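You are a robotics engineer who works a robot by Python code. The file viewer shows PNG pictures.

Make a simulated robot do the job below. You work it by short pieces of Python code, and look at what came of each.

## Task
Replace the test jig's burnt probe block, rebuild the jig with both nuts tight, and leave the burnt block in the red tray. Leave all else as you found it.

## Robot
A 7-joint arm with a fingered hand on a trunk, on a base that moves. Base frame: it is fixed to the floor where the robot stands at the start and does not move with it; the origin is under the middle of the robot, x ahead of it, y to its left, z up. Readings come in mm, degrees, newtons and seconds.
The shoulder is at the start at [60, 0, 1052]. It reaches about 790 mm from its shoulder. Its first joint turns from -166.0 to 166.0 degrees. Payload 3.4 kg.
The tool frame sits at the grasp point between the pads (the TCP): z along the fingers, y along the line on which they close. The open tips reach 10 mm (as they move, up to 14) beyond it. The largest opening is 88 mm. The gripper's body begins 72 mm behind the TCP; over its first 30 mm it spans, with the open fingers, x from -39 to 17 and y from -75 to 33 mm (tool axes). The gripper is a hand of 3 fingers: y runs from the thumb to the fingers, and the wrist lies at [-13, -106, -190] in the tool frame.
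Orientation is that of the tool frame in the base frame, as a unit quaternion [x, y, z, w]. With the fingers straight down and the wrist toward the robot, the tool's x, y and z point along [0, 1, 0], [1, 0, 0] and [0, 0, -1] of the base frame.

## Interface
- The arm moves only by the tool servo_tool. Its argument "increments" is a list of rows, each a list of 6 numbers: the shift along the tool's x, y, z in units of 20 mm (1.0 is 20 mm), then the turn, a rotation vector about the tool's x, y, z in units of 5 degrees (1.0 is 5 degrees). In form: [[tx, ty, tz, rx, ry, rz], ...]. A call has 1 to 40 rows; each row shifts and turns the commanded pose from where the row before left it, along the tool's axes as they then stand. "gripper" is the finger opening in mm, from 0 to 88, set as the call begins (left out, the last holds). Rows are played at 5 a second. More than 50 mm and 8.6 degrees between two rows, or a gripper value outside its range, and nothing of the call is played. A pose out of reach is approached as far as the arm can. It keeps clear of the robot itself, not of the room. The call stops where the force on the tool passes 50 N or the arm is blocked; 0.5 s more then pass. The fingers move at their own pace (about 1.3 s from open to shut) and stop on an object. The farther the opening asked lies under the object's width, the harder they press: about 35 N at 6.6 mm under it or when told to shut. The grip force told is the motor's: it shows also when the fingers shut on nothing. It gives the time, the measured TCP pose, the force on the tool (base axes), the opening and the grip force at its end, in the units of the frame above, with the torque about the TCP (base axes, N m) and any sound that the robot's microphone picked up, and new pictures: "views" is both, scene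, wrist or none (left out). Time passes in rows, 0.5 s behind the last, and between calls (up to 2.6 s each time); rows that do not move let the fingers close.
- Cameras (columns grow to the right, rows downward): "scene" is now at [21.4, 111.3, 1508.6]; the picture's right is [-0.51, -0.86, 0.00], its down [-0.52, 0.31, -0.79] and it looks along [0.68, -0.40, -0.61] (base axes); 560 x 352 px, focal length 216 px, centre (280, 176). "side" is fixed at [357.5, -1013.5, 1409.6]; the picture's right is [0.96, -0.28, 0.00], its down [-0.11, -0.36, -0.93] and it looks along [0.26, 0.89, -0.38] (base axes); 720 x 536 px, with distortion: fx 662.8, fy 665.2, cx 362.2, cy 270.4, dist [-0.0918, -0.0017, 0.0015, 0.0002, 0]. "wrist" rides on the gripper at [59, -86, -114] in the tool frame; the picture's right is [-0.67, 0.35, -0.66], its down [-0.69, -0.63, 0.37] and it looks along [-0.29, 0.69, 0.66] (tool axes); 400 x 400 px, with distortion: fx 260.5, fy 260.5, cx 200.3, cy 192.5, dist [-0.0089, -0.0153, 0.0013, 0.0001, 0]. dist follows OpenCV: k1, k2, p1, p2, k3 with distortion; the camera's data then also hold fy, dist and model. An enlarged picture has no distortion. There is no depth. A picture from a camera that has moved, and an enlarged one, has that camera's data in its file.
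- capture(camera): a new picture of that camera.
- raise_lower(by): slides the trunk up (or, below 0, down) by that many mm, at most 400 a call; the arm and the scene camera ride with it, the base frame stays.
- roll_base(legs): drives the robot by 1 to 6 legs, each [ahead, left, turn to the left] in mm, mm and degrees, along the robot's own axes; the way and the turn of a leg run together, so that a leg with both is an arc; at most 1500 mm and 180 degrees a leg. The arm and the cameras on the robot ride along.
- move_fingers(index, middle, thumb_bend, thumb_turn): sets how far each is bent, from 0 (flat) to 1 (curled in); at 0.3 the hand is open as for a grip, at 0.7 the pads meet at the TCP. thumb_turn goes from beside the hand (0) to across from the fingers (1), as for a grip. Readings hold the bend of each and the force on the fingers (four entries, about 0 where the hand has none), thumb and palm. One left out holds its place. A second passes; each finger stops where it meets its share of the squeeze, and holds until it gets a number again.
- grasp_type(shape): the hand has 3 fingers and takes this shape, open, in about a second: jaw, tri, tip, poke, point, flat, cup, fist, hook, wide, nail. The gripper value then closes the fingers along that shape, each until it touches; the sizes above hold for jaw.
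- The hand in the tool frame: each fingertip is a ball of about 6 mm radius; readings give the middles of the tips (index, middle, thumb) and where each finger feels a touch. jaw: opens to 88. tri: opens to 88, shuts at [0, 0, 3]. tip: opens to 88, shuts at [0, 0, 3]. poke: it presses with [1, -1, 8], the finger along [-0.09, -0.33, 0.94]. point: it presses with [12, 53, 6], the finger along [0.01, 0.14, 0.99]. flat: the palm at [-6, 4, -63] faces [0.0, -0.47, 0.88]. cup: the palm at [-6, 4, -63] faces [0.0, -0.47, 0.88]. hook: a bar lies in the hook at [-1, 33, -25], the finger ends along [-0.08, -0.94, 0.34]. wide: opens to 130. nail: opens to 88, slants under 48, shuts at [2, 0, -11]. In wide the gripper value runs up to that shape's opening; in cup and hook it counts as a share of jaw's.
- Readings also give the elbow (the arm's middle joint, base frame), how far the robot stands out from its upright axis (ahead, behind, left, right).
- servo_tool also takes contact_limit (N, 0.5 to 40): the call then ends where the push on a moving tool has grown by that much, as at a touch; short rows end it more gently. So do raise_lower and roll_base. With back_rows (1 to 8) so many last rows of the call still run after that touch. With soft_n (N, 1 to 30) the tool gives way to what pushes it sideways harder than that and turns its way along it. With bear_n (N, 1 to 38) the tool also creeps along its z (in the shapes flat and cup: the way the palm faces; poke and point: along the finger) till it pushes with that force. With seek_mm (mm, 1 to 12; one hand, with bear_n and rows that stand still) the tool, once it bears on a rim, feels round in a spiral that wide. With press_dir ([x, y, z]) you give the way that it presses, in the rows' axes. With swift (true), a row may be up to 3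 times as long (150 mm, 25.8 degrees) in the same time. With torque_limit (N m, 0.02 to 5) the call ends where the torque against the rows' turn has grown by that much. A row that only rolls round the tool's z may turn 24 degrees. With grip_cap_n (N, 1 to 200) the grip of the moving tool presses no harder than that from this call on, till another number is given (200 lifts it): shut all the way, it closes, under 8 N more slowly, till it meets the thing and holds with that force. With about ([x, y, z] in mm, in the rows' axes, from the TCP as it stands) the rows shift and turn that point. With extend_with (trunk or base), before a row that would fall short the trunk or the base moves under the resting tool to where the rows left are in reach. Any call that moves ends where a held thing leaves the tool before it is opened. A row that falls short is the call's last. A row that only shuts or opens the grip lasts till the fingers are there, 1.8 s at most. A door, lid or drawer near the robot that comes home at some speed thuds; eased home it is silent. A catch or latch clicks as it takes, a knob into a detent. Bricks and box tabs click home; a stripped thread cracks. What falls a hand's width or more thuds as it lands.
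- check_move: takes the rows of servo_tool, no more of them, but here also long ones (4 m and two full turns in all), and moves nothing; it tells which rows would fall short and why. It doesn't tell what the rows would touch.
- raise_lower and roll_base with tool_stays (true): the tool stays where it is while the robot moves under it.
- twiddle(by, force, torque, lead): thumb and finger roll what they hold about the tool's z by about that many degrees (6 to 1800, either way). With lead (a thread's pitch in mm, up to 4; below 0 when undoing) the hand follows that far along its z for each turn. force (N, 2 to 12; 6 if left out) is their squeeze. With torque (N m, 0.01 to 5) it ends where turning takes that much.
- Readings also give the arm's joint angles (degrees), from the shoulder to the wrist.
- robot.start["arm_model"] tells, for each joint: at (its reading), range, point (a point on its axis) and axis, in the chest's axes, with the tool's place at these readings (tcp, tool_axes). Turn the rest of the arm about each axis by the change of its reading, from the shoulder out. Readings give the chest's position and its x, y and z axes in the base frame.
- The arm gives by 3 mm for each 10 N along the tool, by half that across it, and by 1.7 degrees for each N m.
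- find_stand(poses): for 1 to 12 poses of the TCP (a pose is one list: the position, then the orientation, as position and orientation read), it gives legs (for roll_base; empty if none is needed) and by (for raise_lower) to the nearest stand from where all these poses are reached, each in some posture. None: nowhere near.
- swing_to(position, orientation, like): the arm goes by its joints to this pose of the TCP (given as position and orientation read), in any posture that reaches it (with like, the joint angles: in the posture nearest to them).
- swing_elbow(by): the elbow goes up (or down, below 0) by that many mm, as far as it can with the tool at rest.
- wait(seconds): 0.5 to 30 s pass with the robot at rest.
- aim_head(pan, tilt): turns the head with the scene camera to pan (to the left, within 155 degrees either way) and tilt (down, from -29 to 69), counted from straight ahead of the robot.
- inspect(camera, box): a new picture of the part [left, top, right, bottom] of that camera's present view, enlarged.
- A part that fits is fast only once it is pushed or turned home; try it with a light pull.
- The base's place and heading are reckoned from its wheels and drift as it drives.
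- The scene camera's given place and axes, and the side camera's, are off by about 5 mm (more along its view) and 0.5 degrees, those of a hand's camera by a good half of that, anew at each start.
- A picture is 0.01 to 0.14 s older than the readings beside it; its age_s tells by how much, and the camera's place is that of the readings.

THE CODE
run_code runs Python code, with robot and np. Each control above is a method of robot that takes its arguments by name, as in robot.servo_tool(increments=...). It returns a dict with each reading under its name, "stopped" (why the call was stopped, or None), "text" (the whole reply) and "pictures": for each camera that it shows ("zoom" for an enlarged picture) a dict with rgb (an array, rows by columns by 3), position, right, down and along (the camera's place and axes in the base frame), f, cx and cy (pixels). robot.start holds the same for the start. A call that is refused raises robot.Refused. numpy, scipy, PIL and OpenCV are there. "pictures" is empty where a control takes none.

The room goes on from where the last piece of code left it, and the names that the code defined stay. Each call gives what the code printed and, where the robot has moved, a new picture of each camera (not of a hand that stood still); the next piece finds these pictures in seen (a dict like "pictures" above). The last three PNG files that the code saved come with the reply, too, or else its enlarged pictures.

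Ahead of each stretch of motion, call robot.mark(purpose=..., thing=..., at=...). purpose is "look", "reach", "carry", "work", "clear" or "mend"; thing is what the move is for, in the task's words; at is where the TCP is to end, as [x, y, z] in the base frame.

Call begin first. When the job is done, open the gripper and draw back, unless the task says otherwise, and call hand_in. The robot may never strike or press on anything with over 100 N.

Request:
begin()

```text
The code runs in /workdir/runs/start0.
t: 0.0
position: [410.5, 379.7, 1030.0]
orientation: [0.707, 0.707, -0.001, 0.0]
wrist_force: [-0.4, -0.1, 1.1]
wrist_torque: [0.0, 0.03, -0.01]
grip_width: 87.8
grasp_force: 0.0
shape: jaw
bend: [0.3, 0.3, 0.3, 0.97]
finger forces: [0.0, 0.1, 0.0, 0.0, 0.1, 0.0]
fingertips: [[5.2, 48.9, 2.2], [-9.0, 50.5, 3.1], [-0.1, -50.3, 0.8]]
joint angles: [75.2, -46.0, 103.7, 84.2, 23.6, 52.7, 36.6]
elbow: [41.6, 194.7, 1226.2]
trunk travel left (down, up): [-525.0, 65.0]
robot x, y, heading: [2.1, -1.8, 0.1]
stands out: [474.0, 245.0, 456.0, 242.0]
chest position: [-0.4, 0.9, 1050.9]
chest axes: [[1.0, 0.0, 0.0006], [0.0, 1.0, -0.0013], [-0.0006, 0.0013, 1.0]]
head pan, tilt: [-30.6, 37.6]
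at 0 s; pictures: scene, wrist, side
```

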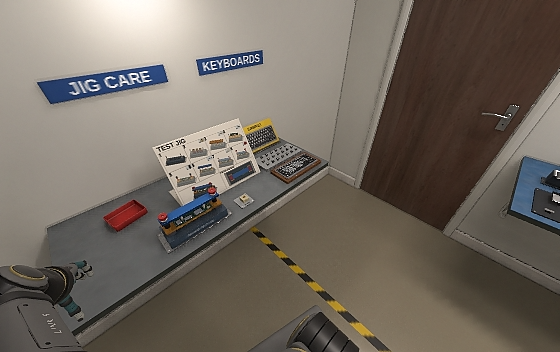

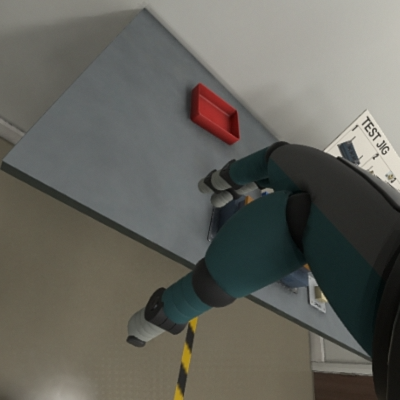

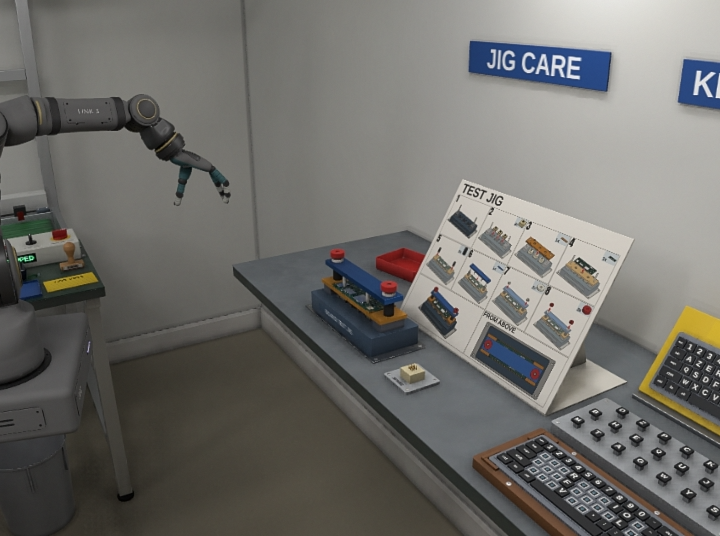

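```python
from PIL import Image
import json
print(robot.start.keys())
print(robot.start['arm_model'])
def save(p,name,scale=1):
    im=Image.fromarray(p['rgb'])
    if scale!=1: im=im.resize((int(im.width*scale),int(im.height*scale)),Image.LANCZOS)
    im.save(name)
r=robot.inspect(camera='side',box=[400,170,640,420]); save(r['pictures']['zoom'],'a.png'); zA=r['pictures']['zoom']
print({k:v for k,v in zA.items() if k!='rgb'},zA['rgb'].shape)
r=robot.inspect(camera='side',box=[300,235,450,400]); save(r['pictures']['zoom'],'b.png'); zB=r['pictures']['zoom']
r=robot.inspect(camera='scene',box=[140,110,280,260]); save(r['pictures']['zoom'],'c.png'); zC=r['pictures']['zoom']
```

```text
dict_keys(['stopped', 'text', 't', 'position', 'orientation', 'wrist_force', 'wrist_torque', 'grip_width', 'grasp_force', 'shape', 'bend', 'finger forces', 'fingertips', 'joint angles', 'elbow', 'trunk travel left (down, up)', 'robot x, y, heading', 'stands out', 'chest position', 'chest axes', 'head pan, tilt', 'pictures', 'arm_model'])
{'at': [75.23, -46.05, 103.7, 84.16, 23.55, 52.71, 36.58], 'range': [[-164.0, 164.0], [-84.0, 118.0], [-147.0, 147.0], [2.0, 147.0], [-164.0, 164.0], [-115.0, 115.0], [-172.0, 172.0]], 'point': [[60.5, -1.2, -153.2], [60.6, -1.4, 0.3], [46.3, 52.9, 54.6], [43.7, 193.6, 175.5], [121.2, 263.1, 189.9], [305.9, 363.5, 169.0], [348.0, 363.7, 113.1]], 'axis': [[-0.0006, 0.0013, -1.0], [0.9669, 0.255, -0.0003], [-0.1832, 0.6952, 0.6951], [-0.4013, 0.5926, -0.6984], [0.8742, 0.4755, -0.0989], [-0.4772, 0.803, -0.357], [0.6015, 0.0023, -0.7989]], 'slides': [False, False, False, False, False, False, False], 'tcp': [411.7, 376.7, -20.8], 'tool_axes': [[-0.0013, 1.0, 0.0019], [1.0, 0.0013, -0.0004], [-0.0004, 0.0018, -1.0]]}
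{'position': array([  357.5, -1013.5,  1409.6]), 'right': array([ 0.959 , -0.2835,  0.    ]), 'down': array([-0.1071, -0.3621, -0.926 ]), 'along': array([ 0.2625,  0.888 , -0.3776]), 'f': 1408.1, 'cx': 18.3, 'cy': 217.0, 'age_s': 0.056} (540, 720, 3)
at 0 s; pictures: a.png, b.png, c.png
```

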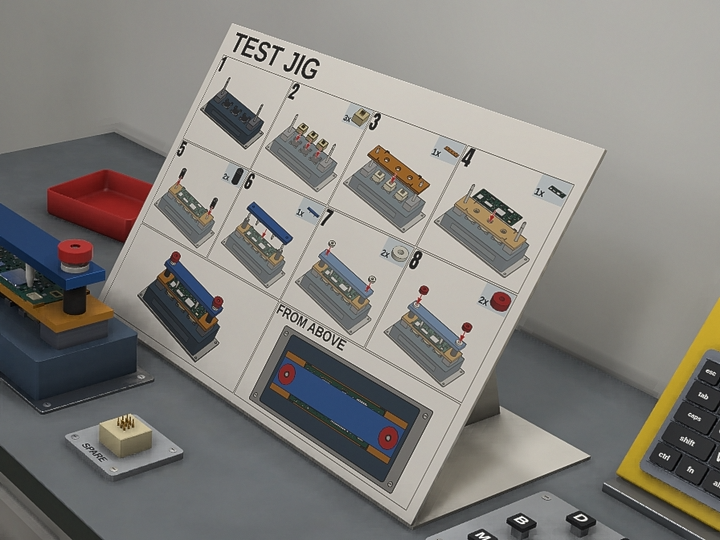

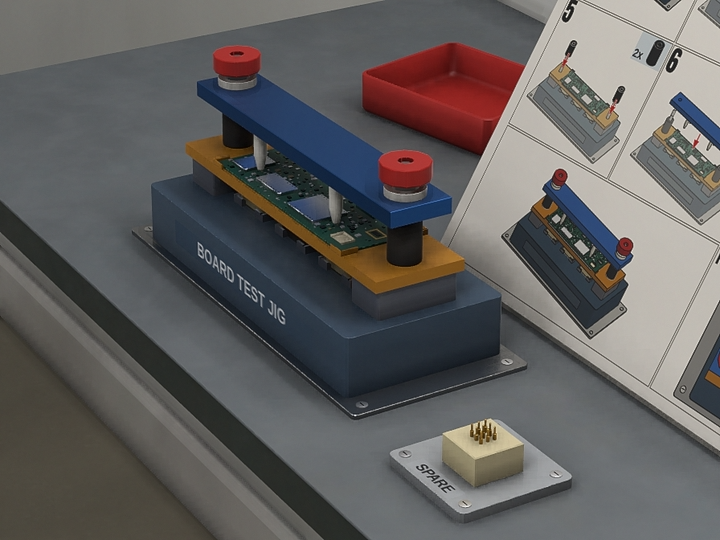

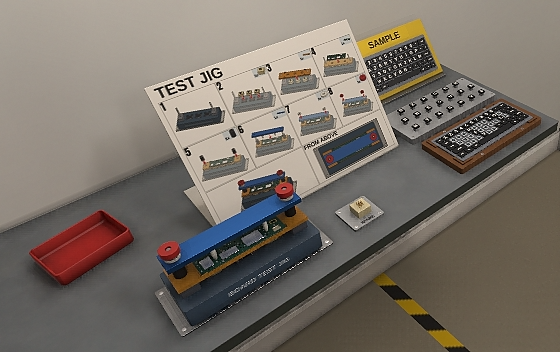

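```python
r=robot.inspect(camera='side',box=[440,195,560,285]); save(r['pictures']['zoom'],'a.png',1.5)
r=robot.inspect(camera='side',box=[510,215,630,305]); save(r['pictures']['zoom'],'b.png',1.5)
r=robot.inspect(camera='side',box=[410,235,530,325]); save(r['pictures']['zoom'],'c.png',1.5)
```

```text
at 0 s; pictures: a.png, b.png, c.png
```

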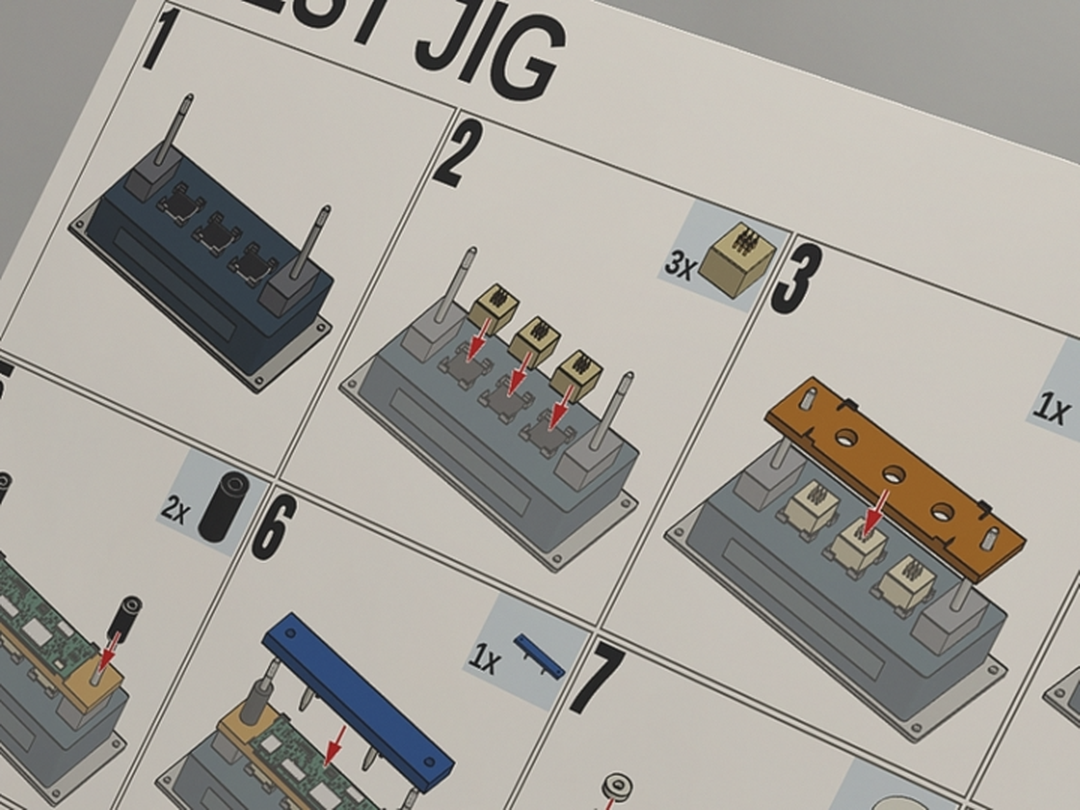

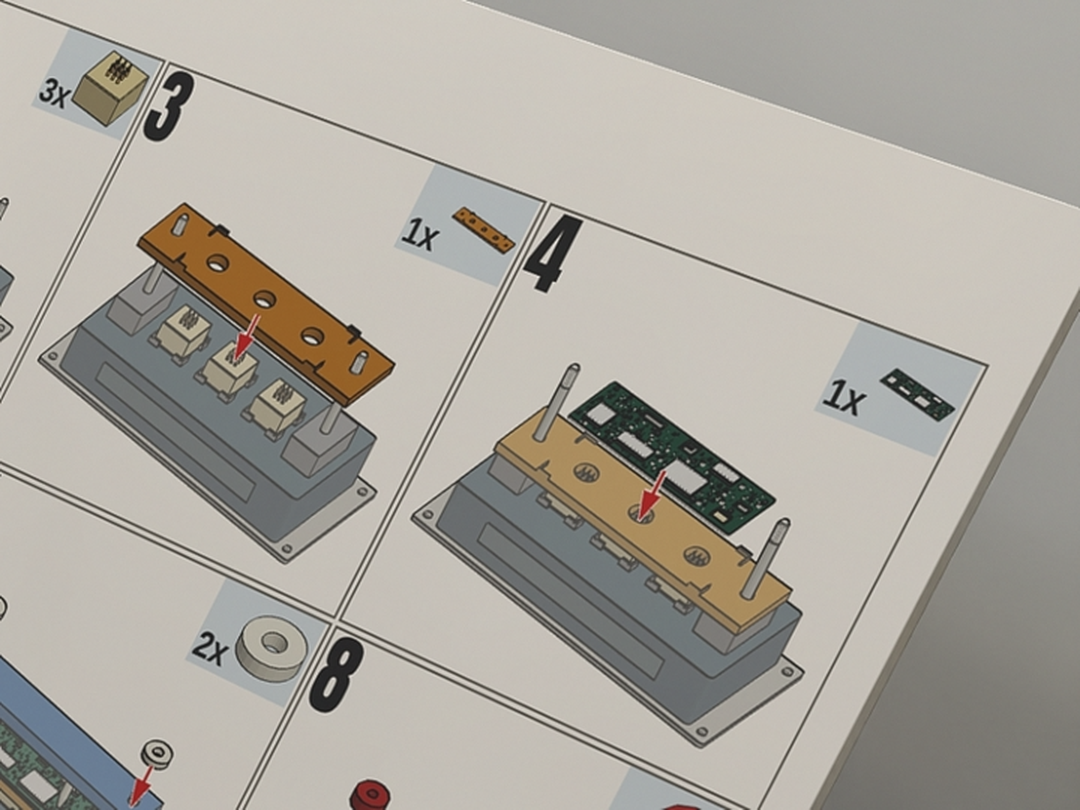

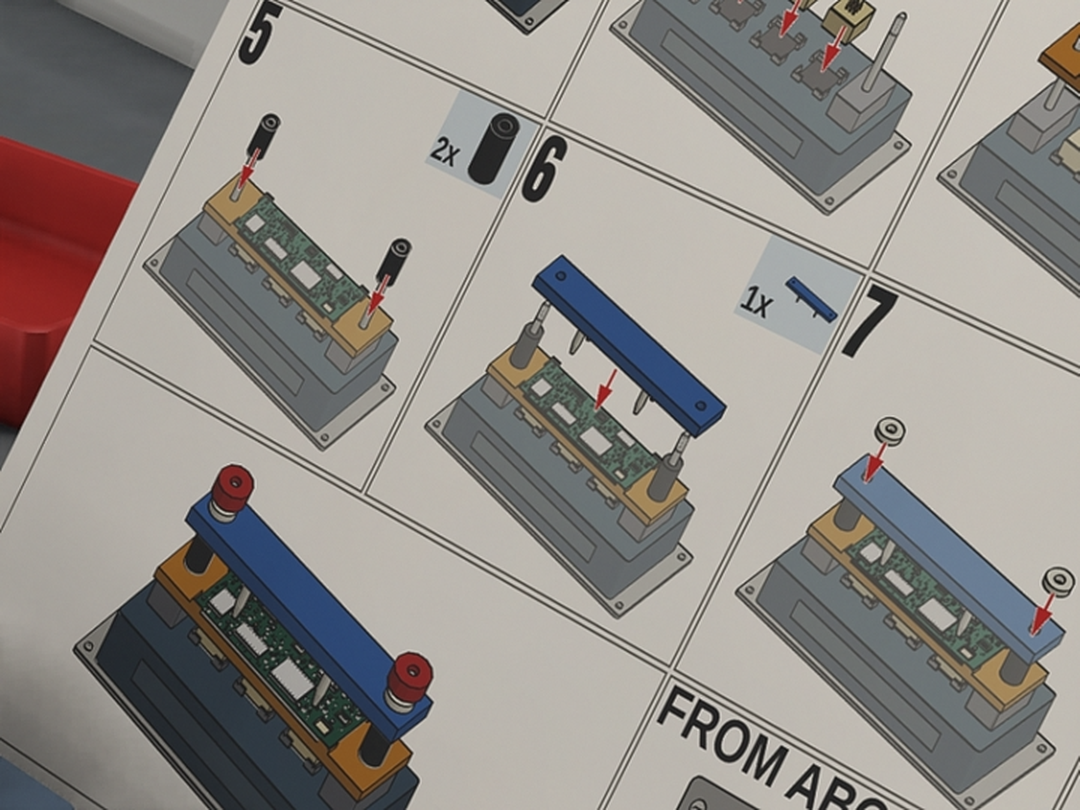

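```python
r=robot.inspect(camera='side',box=[485,265,605,355]); save(r['pictures']['zoom'],'a.png',1.5)
r=robot.inspect(camera='side',box=[455,310,575,400]); save(r['pictures']['zoom'],'b.png',1.5)
r=robot.inspect(camera='side',box=[305,245,425,345]); save(r['pictures']['zoom'],'c.png',1.5)
```

```text
at 0 s; pictures: a.png, b.png, c.png
```

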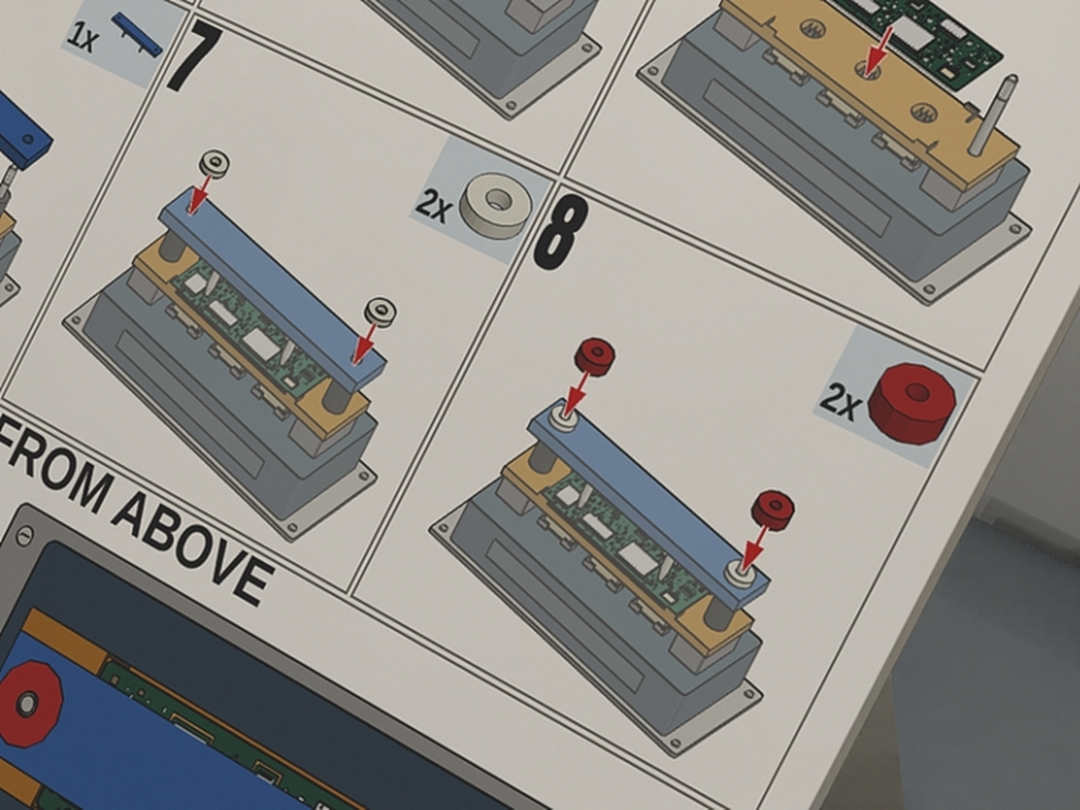

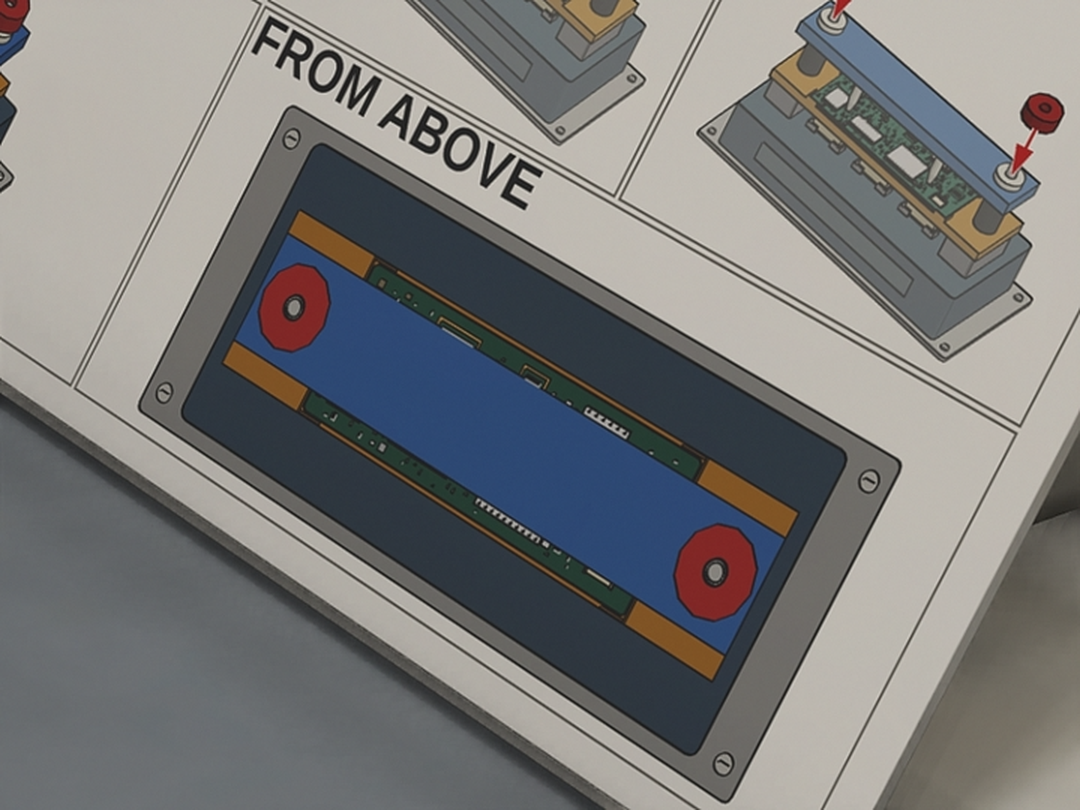

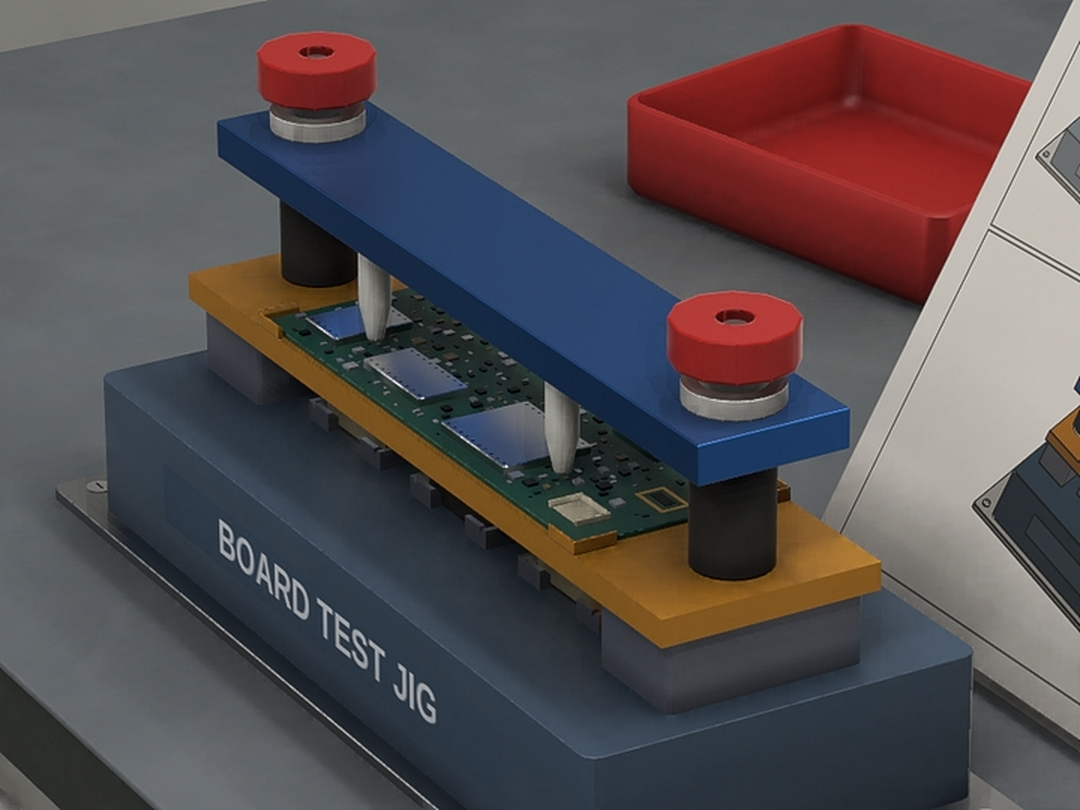

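```python
import cv2
from scipy.spatial.transform import Rotation as Rot
def ray(p,u,v):
    if 'dist' in p and p.get('dist') is not None:
        K=np.array([[p['f'],0,p['cx']],[0,p.get('fy',p['f']),p['cy']],[0,0,1]])
        x,y=cv2.undistortPoints(np.array([[[u,v]]],float),K,np.array(p['dist'],float))[0,0]
    else:
        x=(u-p['cx'])/p['f']; y=(v-p['cy'])/p.get('fy',p['f'])
    d=np.array(p['along'])+x*np.array(p['right'])+y*np.array(p['down'])
    return np.array(p['position'],float),d/np.linalg.norm(d)
def proj(p,X):
    d=np.array(X,float)-np.array(p['position'])
    c=np.array([d@p['right'],d@p['down'],d@p['along']])
    if 'dist' in p and p.get('dist') is not None:
        K=np.array([[p['f'],0,p['cx']],[0,p.get('fy',p['f']),p['cy']],[0,0,1]])
        return cv2.projectPoints(c[None],np.zeros(3),np.zeros(3),K,np.array(p['dist'],float))[0][0,0]
    return np.array([p['cx']+p['f']*c[0]/c[2],p['cy']+p.get('fy',p['f'])*c[1]/c[2]])
def tri(*obs):
    A=np.zeros((3,3));b=np.zeros(3);R=[]
    for p,u,v in obs:
        o,d=ray(p,u,v);M=np.eye(3)-np.outer(d,d);A+=M;b+=M@o;R.append((o,M))
    X=np.linalg.solve(A,b)
    return X.round(1),[round(float(np.linalg.norm(M@(X-o))),1) for o,M in R]
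def onz(p,u,v,z):
    o,d=ray(p,u,v);return (o+d*(z-o[2])/d[2]).round(1)
def zoom(cam,box,name=None,scale=1):
    p=robot.inspect(camera=cam,box=[int(round(b)) for b in box])['pictures']['zoom']
    if name: save(p,name,scale)
    return p
s1=zoom('scene',[150,175,240,255],'a.png',2)
d1=zoom('side',[300,240,430,370],'b.png',1.5)
s2=zoom('scene',[215,180,275,220],'c.png',2)
for p in (s1,d1,s2): print({k:v for k,v in p.items() if k!='rgb'},p['rgb'].shape)
```

```text
{'position': array([  21.4,  111.3, 1508.6]), 'right': array([-5.086e-01, -8.610e-01,  8.000e-04]), 'down': array([-0.5249,  0.3093, -0.793 ]), 'along': array([ 0.6825, -0.4038, -0.6093]), 'f': 949.2, 'cx': 654.0, 'cy': 4.4, 'age_s': 0.054} (352, 560, 3)
{'position': array([  357.5, -1013.5,  1409.6]), 'right': array([ 0.959 , -0.2835,  0.    ]), 'down': array([-0.1071, -0.3621, -0.926 ]), 'along': array([ 0.2625,  0.888 , -0.3776]), 'f': 2757.8, 'cx': 348.2, 'cy': 126.1, 'age_s': 0.056} (540, 720, 3)
{'position': array([  21.4,  111.3, 1508.6]), 'right': array([-5.086e-01, -8.610e-01,  8.000e-04]), 'down': array([-0.5249,  0.3093, -0.793 ]), 'along': array([ 0.6825, -0.4038, -0.6093]), 'f': 1898.4, 'cx': 588.0, 'cy': -35.2, 'age_s': 0.054} (352, 560, 3)
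at 0 s; pictures: a.png, b.png, c.png
```

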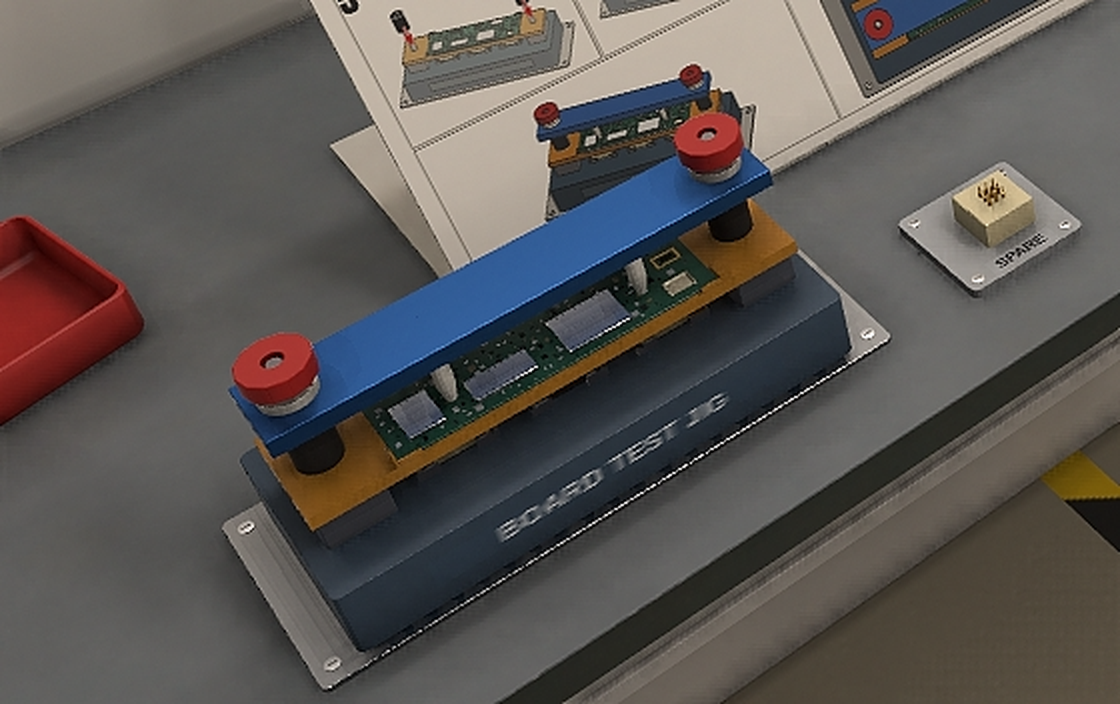

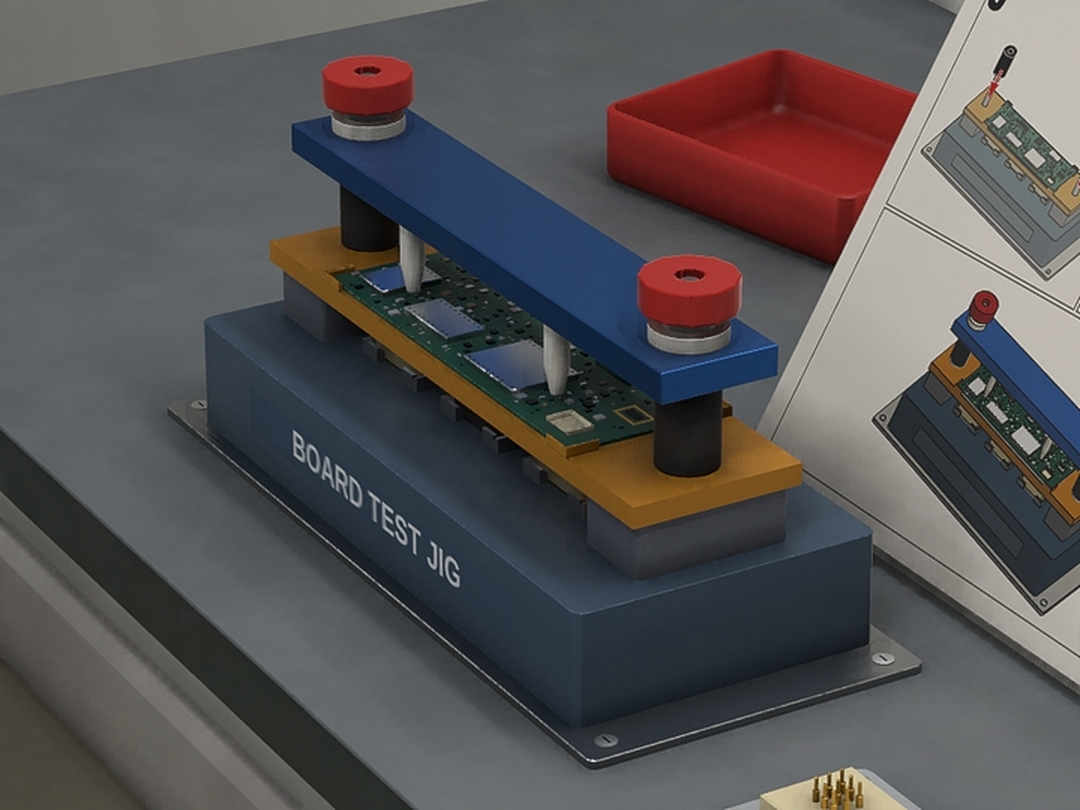

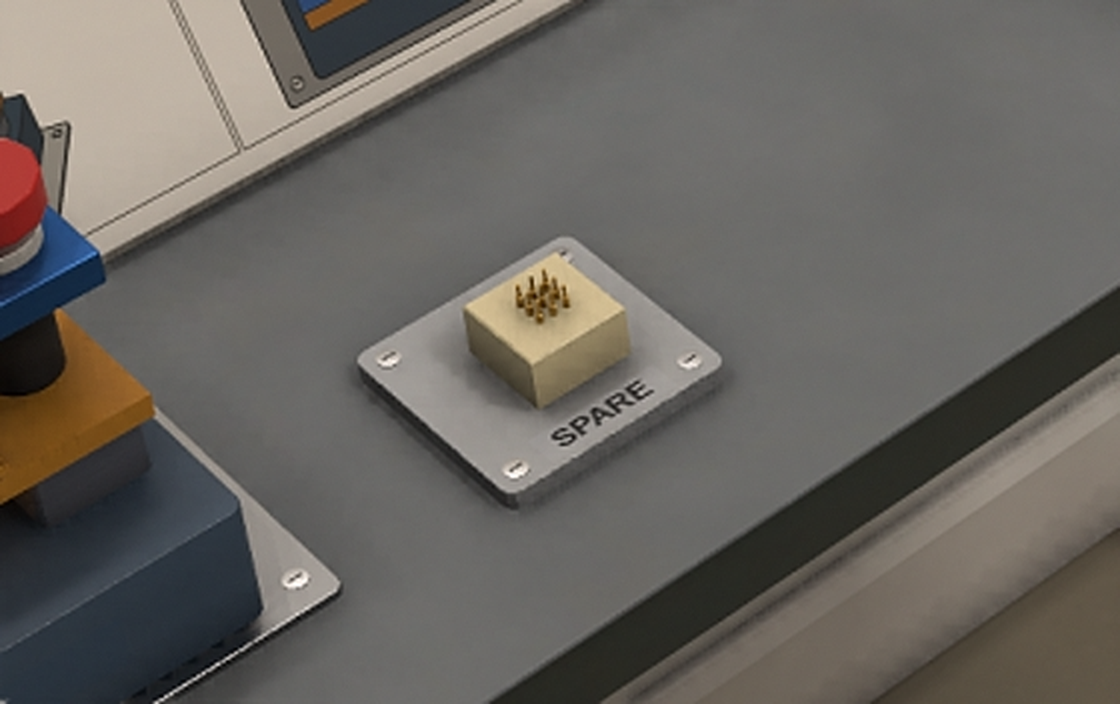

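```python
pts={
'nutL':((273,361),(367,70)),
'nutR':((707,134),(689,274)),
'barLF':((267,444),(292,124)),
'barRF':((773,173),(661,374)),
'orLF':((313,520),(270,241)),
'orRF':((797,243),(636,509)),
'baseLF':((333,600),(205,320)),
'baseRF':((840,295),(582,613)),
'scrLF':((332,663),(199,405)),
'scrRF':((867,333),(606,740)),
}
for k,(a,b) in pts.items():
    print(k,tri((s1,a[0]/2,a[1]/2),(d1,b[0]/1.5,b[1]/1.5)))
d2=zoom('side',[360,340,480,410],'a.png',1.5)
s3=zoom('scene',[30,150,200,330],'b.png',2)
```

```text
nutL (array([665.7, 203.1, 941.2]), [1.5, 1.5])
nutR (array([712.6,  16.3, 941. ]), [1.6, 1.6])
barLF (array([643.2, 214.2, 921. ]), [1.8, 1.8])
barRF (array([697. ,  -5.3, 920.4]), [0.9, 0.9])
orLF (array([633.9, 210.4, 882. ]), [1.6, 1.6])
orRF (array([689.6,  -7.6, 880.5]), [1.4, 1.4])
baseLF (array([612.6, 213.3, 855.8]), [2.5, 2.5])
baseRF (array([670.7, -18.5, 856. ]), [2.1, 2.1])
scrLF (array([612.2, 223.8, 820.5]), [3.0, 3.0])
scrRF (array([675.3, -28.4, 819.9]), [2.5, 2.5])
at 0 s; pictures: a.png, b.png
```

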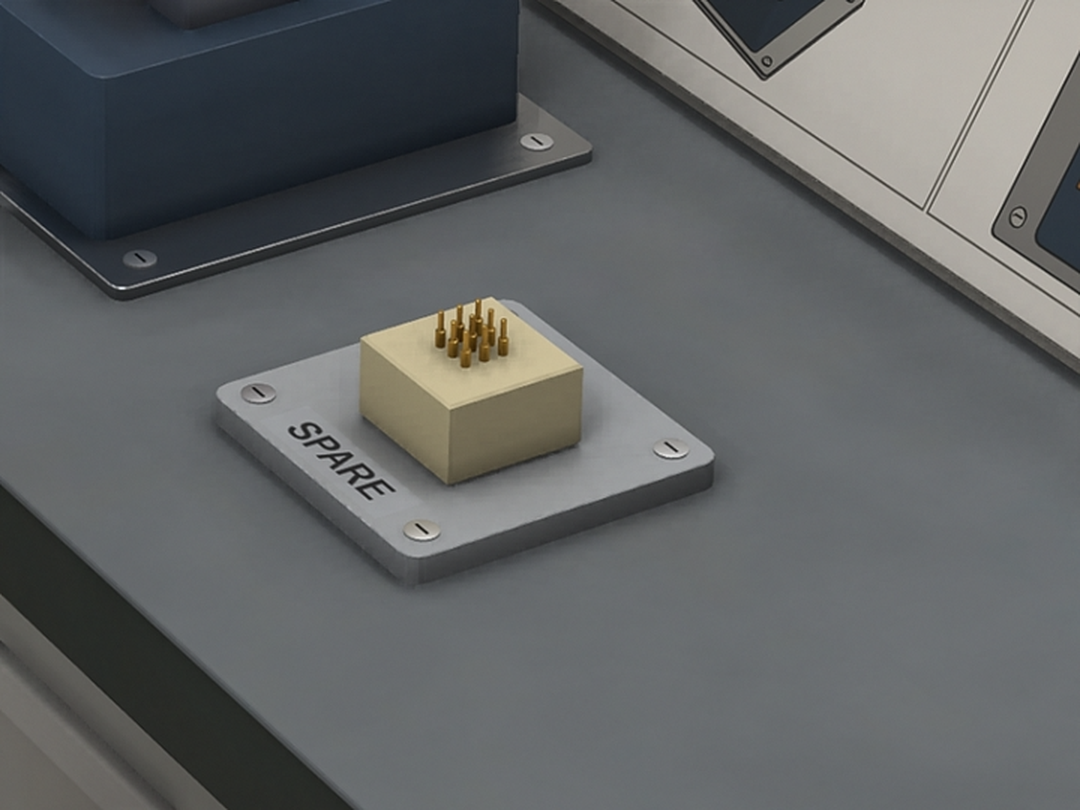

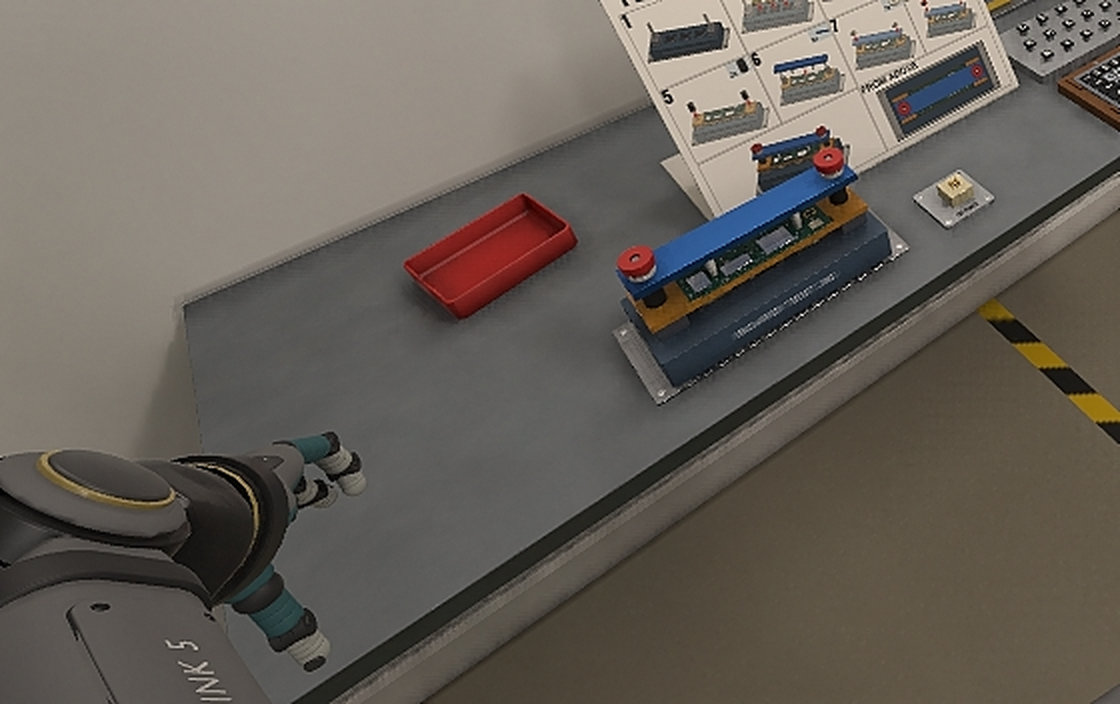

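```python
zt=817
for k,(u,v) in {'edge1':(300,702),'edge2':(700,420),'edge3':(1120,160),'backL':(183,304),'left':(226,640),'back2':(650,107),'trayFLb':(458,319),'trayFRb':(577,243),'cardL':(712,218),'cardR':(1018,86),'cardback':(660,160),'kb':(1058,90)}.items():
    print(k,onz(s3,u/2,v/2,zt))
for k,(a,b) in {'spFL':((534,362),(361,338)),'spFR':((628,309),(449,407)),'spBR':((557,253),(582,367)),'spBL':((464,305),(494,297)),'sFL':((515,468),(258,392)),'sFR':((690,360),(421,529)),'spFLb':((538,407),(361,413)),'spFRb':((629,353),(449,484))}.items():
    print(k,tri((s2,a[0]/2,a[1]/2),(d2,b[0]/1.5,b[1]/1.5)))
for k,(a,b) in {'trFL':((449,304),(610,105)),'trBL':((405,266),(779,50)),'trFR':((570,226),(848,198))}.items():
    print(k,tri((s3,a[0]/2,a[1]/2),(d1,b[0]/1.5,b[1]/1.5)))
sc=robot.start['pictures']['scene']; sd=robot.start['pictures']['side']
print('cardTL',tri((sc,152.5,148),(sd,463.5,180)),'cardTR',tri((sc,238,118.5),(sd,634,238)))
print('table corner',onz(sd,233,265,zt),onz(sd,408,230,zt))
print({k:v for k,v in robot.start['pictures']['wrist'].items() if k!='rgb'})
import inspect as _i
print([a for a in dir(robot) if not a.startswith('_')])
```

```text
edge1 [485.7 481.  817. ]
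edge2 [571.3 199.7 817. ]
edge3 [ 678.7 -313.2  817. ]
backL [977.4 630.8 817. ]
left [561.4 533.  817. ]
back2 [1087.2  170.3  817. ]
trayFLb [812.5 388.3 817. ]
trayFRb [865.9 275.9 817. ]
cardL [830.4 140.  817. ]
cardR [ 880.5 -273.3  817. ]
cardback [966.8 175.5 817. ]
kb [ 844.4 -316.4  817. ]
spFL (array([ 695.5, -101.7,  839.7]), [2.4, 2.4])
spFR (array([ 702.2, -130.1,  839.5]), [1.9, 1.9])
spBR (array([ 731.3, -123. ,  839.1]), [2.0, 2.0])
spBL (array([724.6, -94.6, 839.5]), [2.1, 2.1])
sFL (array([679.9, -88.2, 822.8]), [2.4, 2.4])
sFR (array([ 693.2, -142.1,  822.7]), [2.3, 2.3])
spFLb (array([ 696.1, -101.4,  823.3]), [2.6, 2.6])
spFRb (array([ 703.2, -129.5,  822.9]), [2.3, 2.3])
trFL (array([805.5, 384.6, 845.6]), [0.1, 0.1])
trBL (array([887.9, 425. , 844.4]), [0.6, 0.6])
trFR (array([860.5, 273.1, 845.8]), [1.0, 1.0])
cardTL (array([ 917.4,  166.7, 1077.4]), [0.7, 0.7]) cardTR (array([1018.2, -233.1, 1079.7]), [1.6, 1.6])
table corner [478.8 502.3 817. ] [976.  628.8 817. ]
{'position': array([ 322.9,  436.3, 1143.5]), 'right': array([ 0.3482, -0.6685,  0.6572]), 'down': array([-0.6283, -0.6867, -0.3657]), 'along': array([ 0.6958, -0.2855, -0.6591]), 'f': 260.5, 'cx': 200.3, 'cy': 192.5, 'fy': 260.5, 'dist': array([-0.0089, -0.0153,  0.0013,  0.0001,  0.    ]), 'model': 'radial', 'age_s': 0.053}
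['Refused', 'start']
at 0 s; pictures: none, as the robot has not moved
```

```python
PSI=14.1
O=np.array([689.2,109.7,0.])
def axes(psi): 
    c,s=np.cos(np.radians(psi)),np.sin(np.radians(psi)); return np.array([c,s,0]),np.array([-s,c,0])
def J(a,b,z):
    A,B=axes(PSI); return O+a*A+b*B+np.array([0,0,z])
def toJ(X):
    A,B=axes(PSI); d=np.array(X)-O; return np.array([d@A,d@B,d[2]]).round(1)
def Rdown(psi):
    A,B=axes(psi); return Rot.from_matrix(np.column_stack([B,A,[0,0,-1]]))
def pose(X,psi=PSI): return [float(x) for x in X]+[float(q) for q in Rdown(psi).as_quat()]
for k,(a,b) in {'p1':((451,400),(414,291)),'p2':((641,292),(557,392))}.items():
    X,e=tri((s1,a[0]/2,a[1]/2),(d1,b[0]/1.5,b[1]/1.5)); print(k,toJ(X),e)
for k,(a,b) in pts.items():
    print(k,toJ(tri((s1,a[0]/2,a[1]/2),(d1,b[0]/1.5,b[1]/1.5))[0]))
for k,(u,v),z in [('barRB',(776,344),920.5),('orRB',(801,461),881),('baseRB',(872,530),856),('pedRF',(638,578),856),('pedRB',(787,540),856)]:
    print(k,toJ(onz(d1,u/1.5,v/1.5,z)))
P=[pose(J(0,96,935)),pose(J(0,-96,935)),pose(J(0,-96,980)),pose(J(0,0,860)),pose([713,-112,832]),pose(J(238,187,835),20),pose(J(238,187,900),20),pose(J(-50,300,822)),pose(J(60,300,822))]
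print(robot.find_stand(poses=P)['text'])
print(robot.find_stand(poses=P[:5]+P[7:])['text'])
zoom('side',[335,275,385,315],'a.png',1.5)
zoom('scene',[170,195,215,230],'b.png',2)
```

```text
p1 [-11.9  44.6 885.5] [1.8, 1.8]
p2 [-12.2 -44.1 886. ] [2.0, 2.0]
nutL [ -0.   96.3 941.2]
nutR [-1.00e-01 -9.63e+01  9.41e+02]
barLF [-19.2 112.6 921. ]
barRF [ -20.5 -113.4  920.4]
orLF [-29.1 111.1 882. ]
orRF [ -28.2 -113.9  880.5]
baseLF [-49.1 119.1 855.8]
baseRF [ -49.2 -119.8  856. ]
scrLF [-46.9 129.4 820.5]
scrRF [ -47.1 -130.6  819.9]
barRB [  17.4 -114.1  920.5]
orRB [  27.2 -114.4  881. ]
baseRB [  48.5 -121.3  856. ]
pedRF [ -27.1 -112.   856. ]
pedRB [  23.3 -113.9  856. ]
legs: [[300.0, 150.0, 0.0]]
by: -100.0
legs: [[225.0, 75.0, 0.0]]
by: 0.0
at 0 s; pictures: scene, wrist, side, a.png, b.png
```

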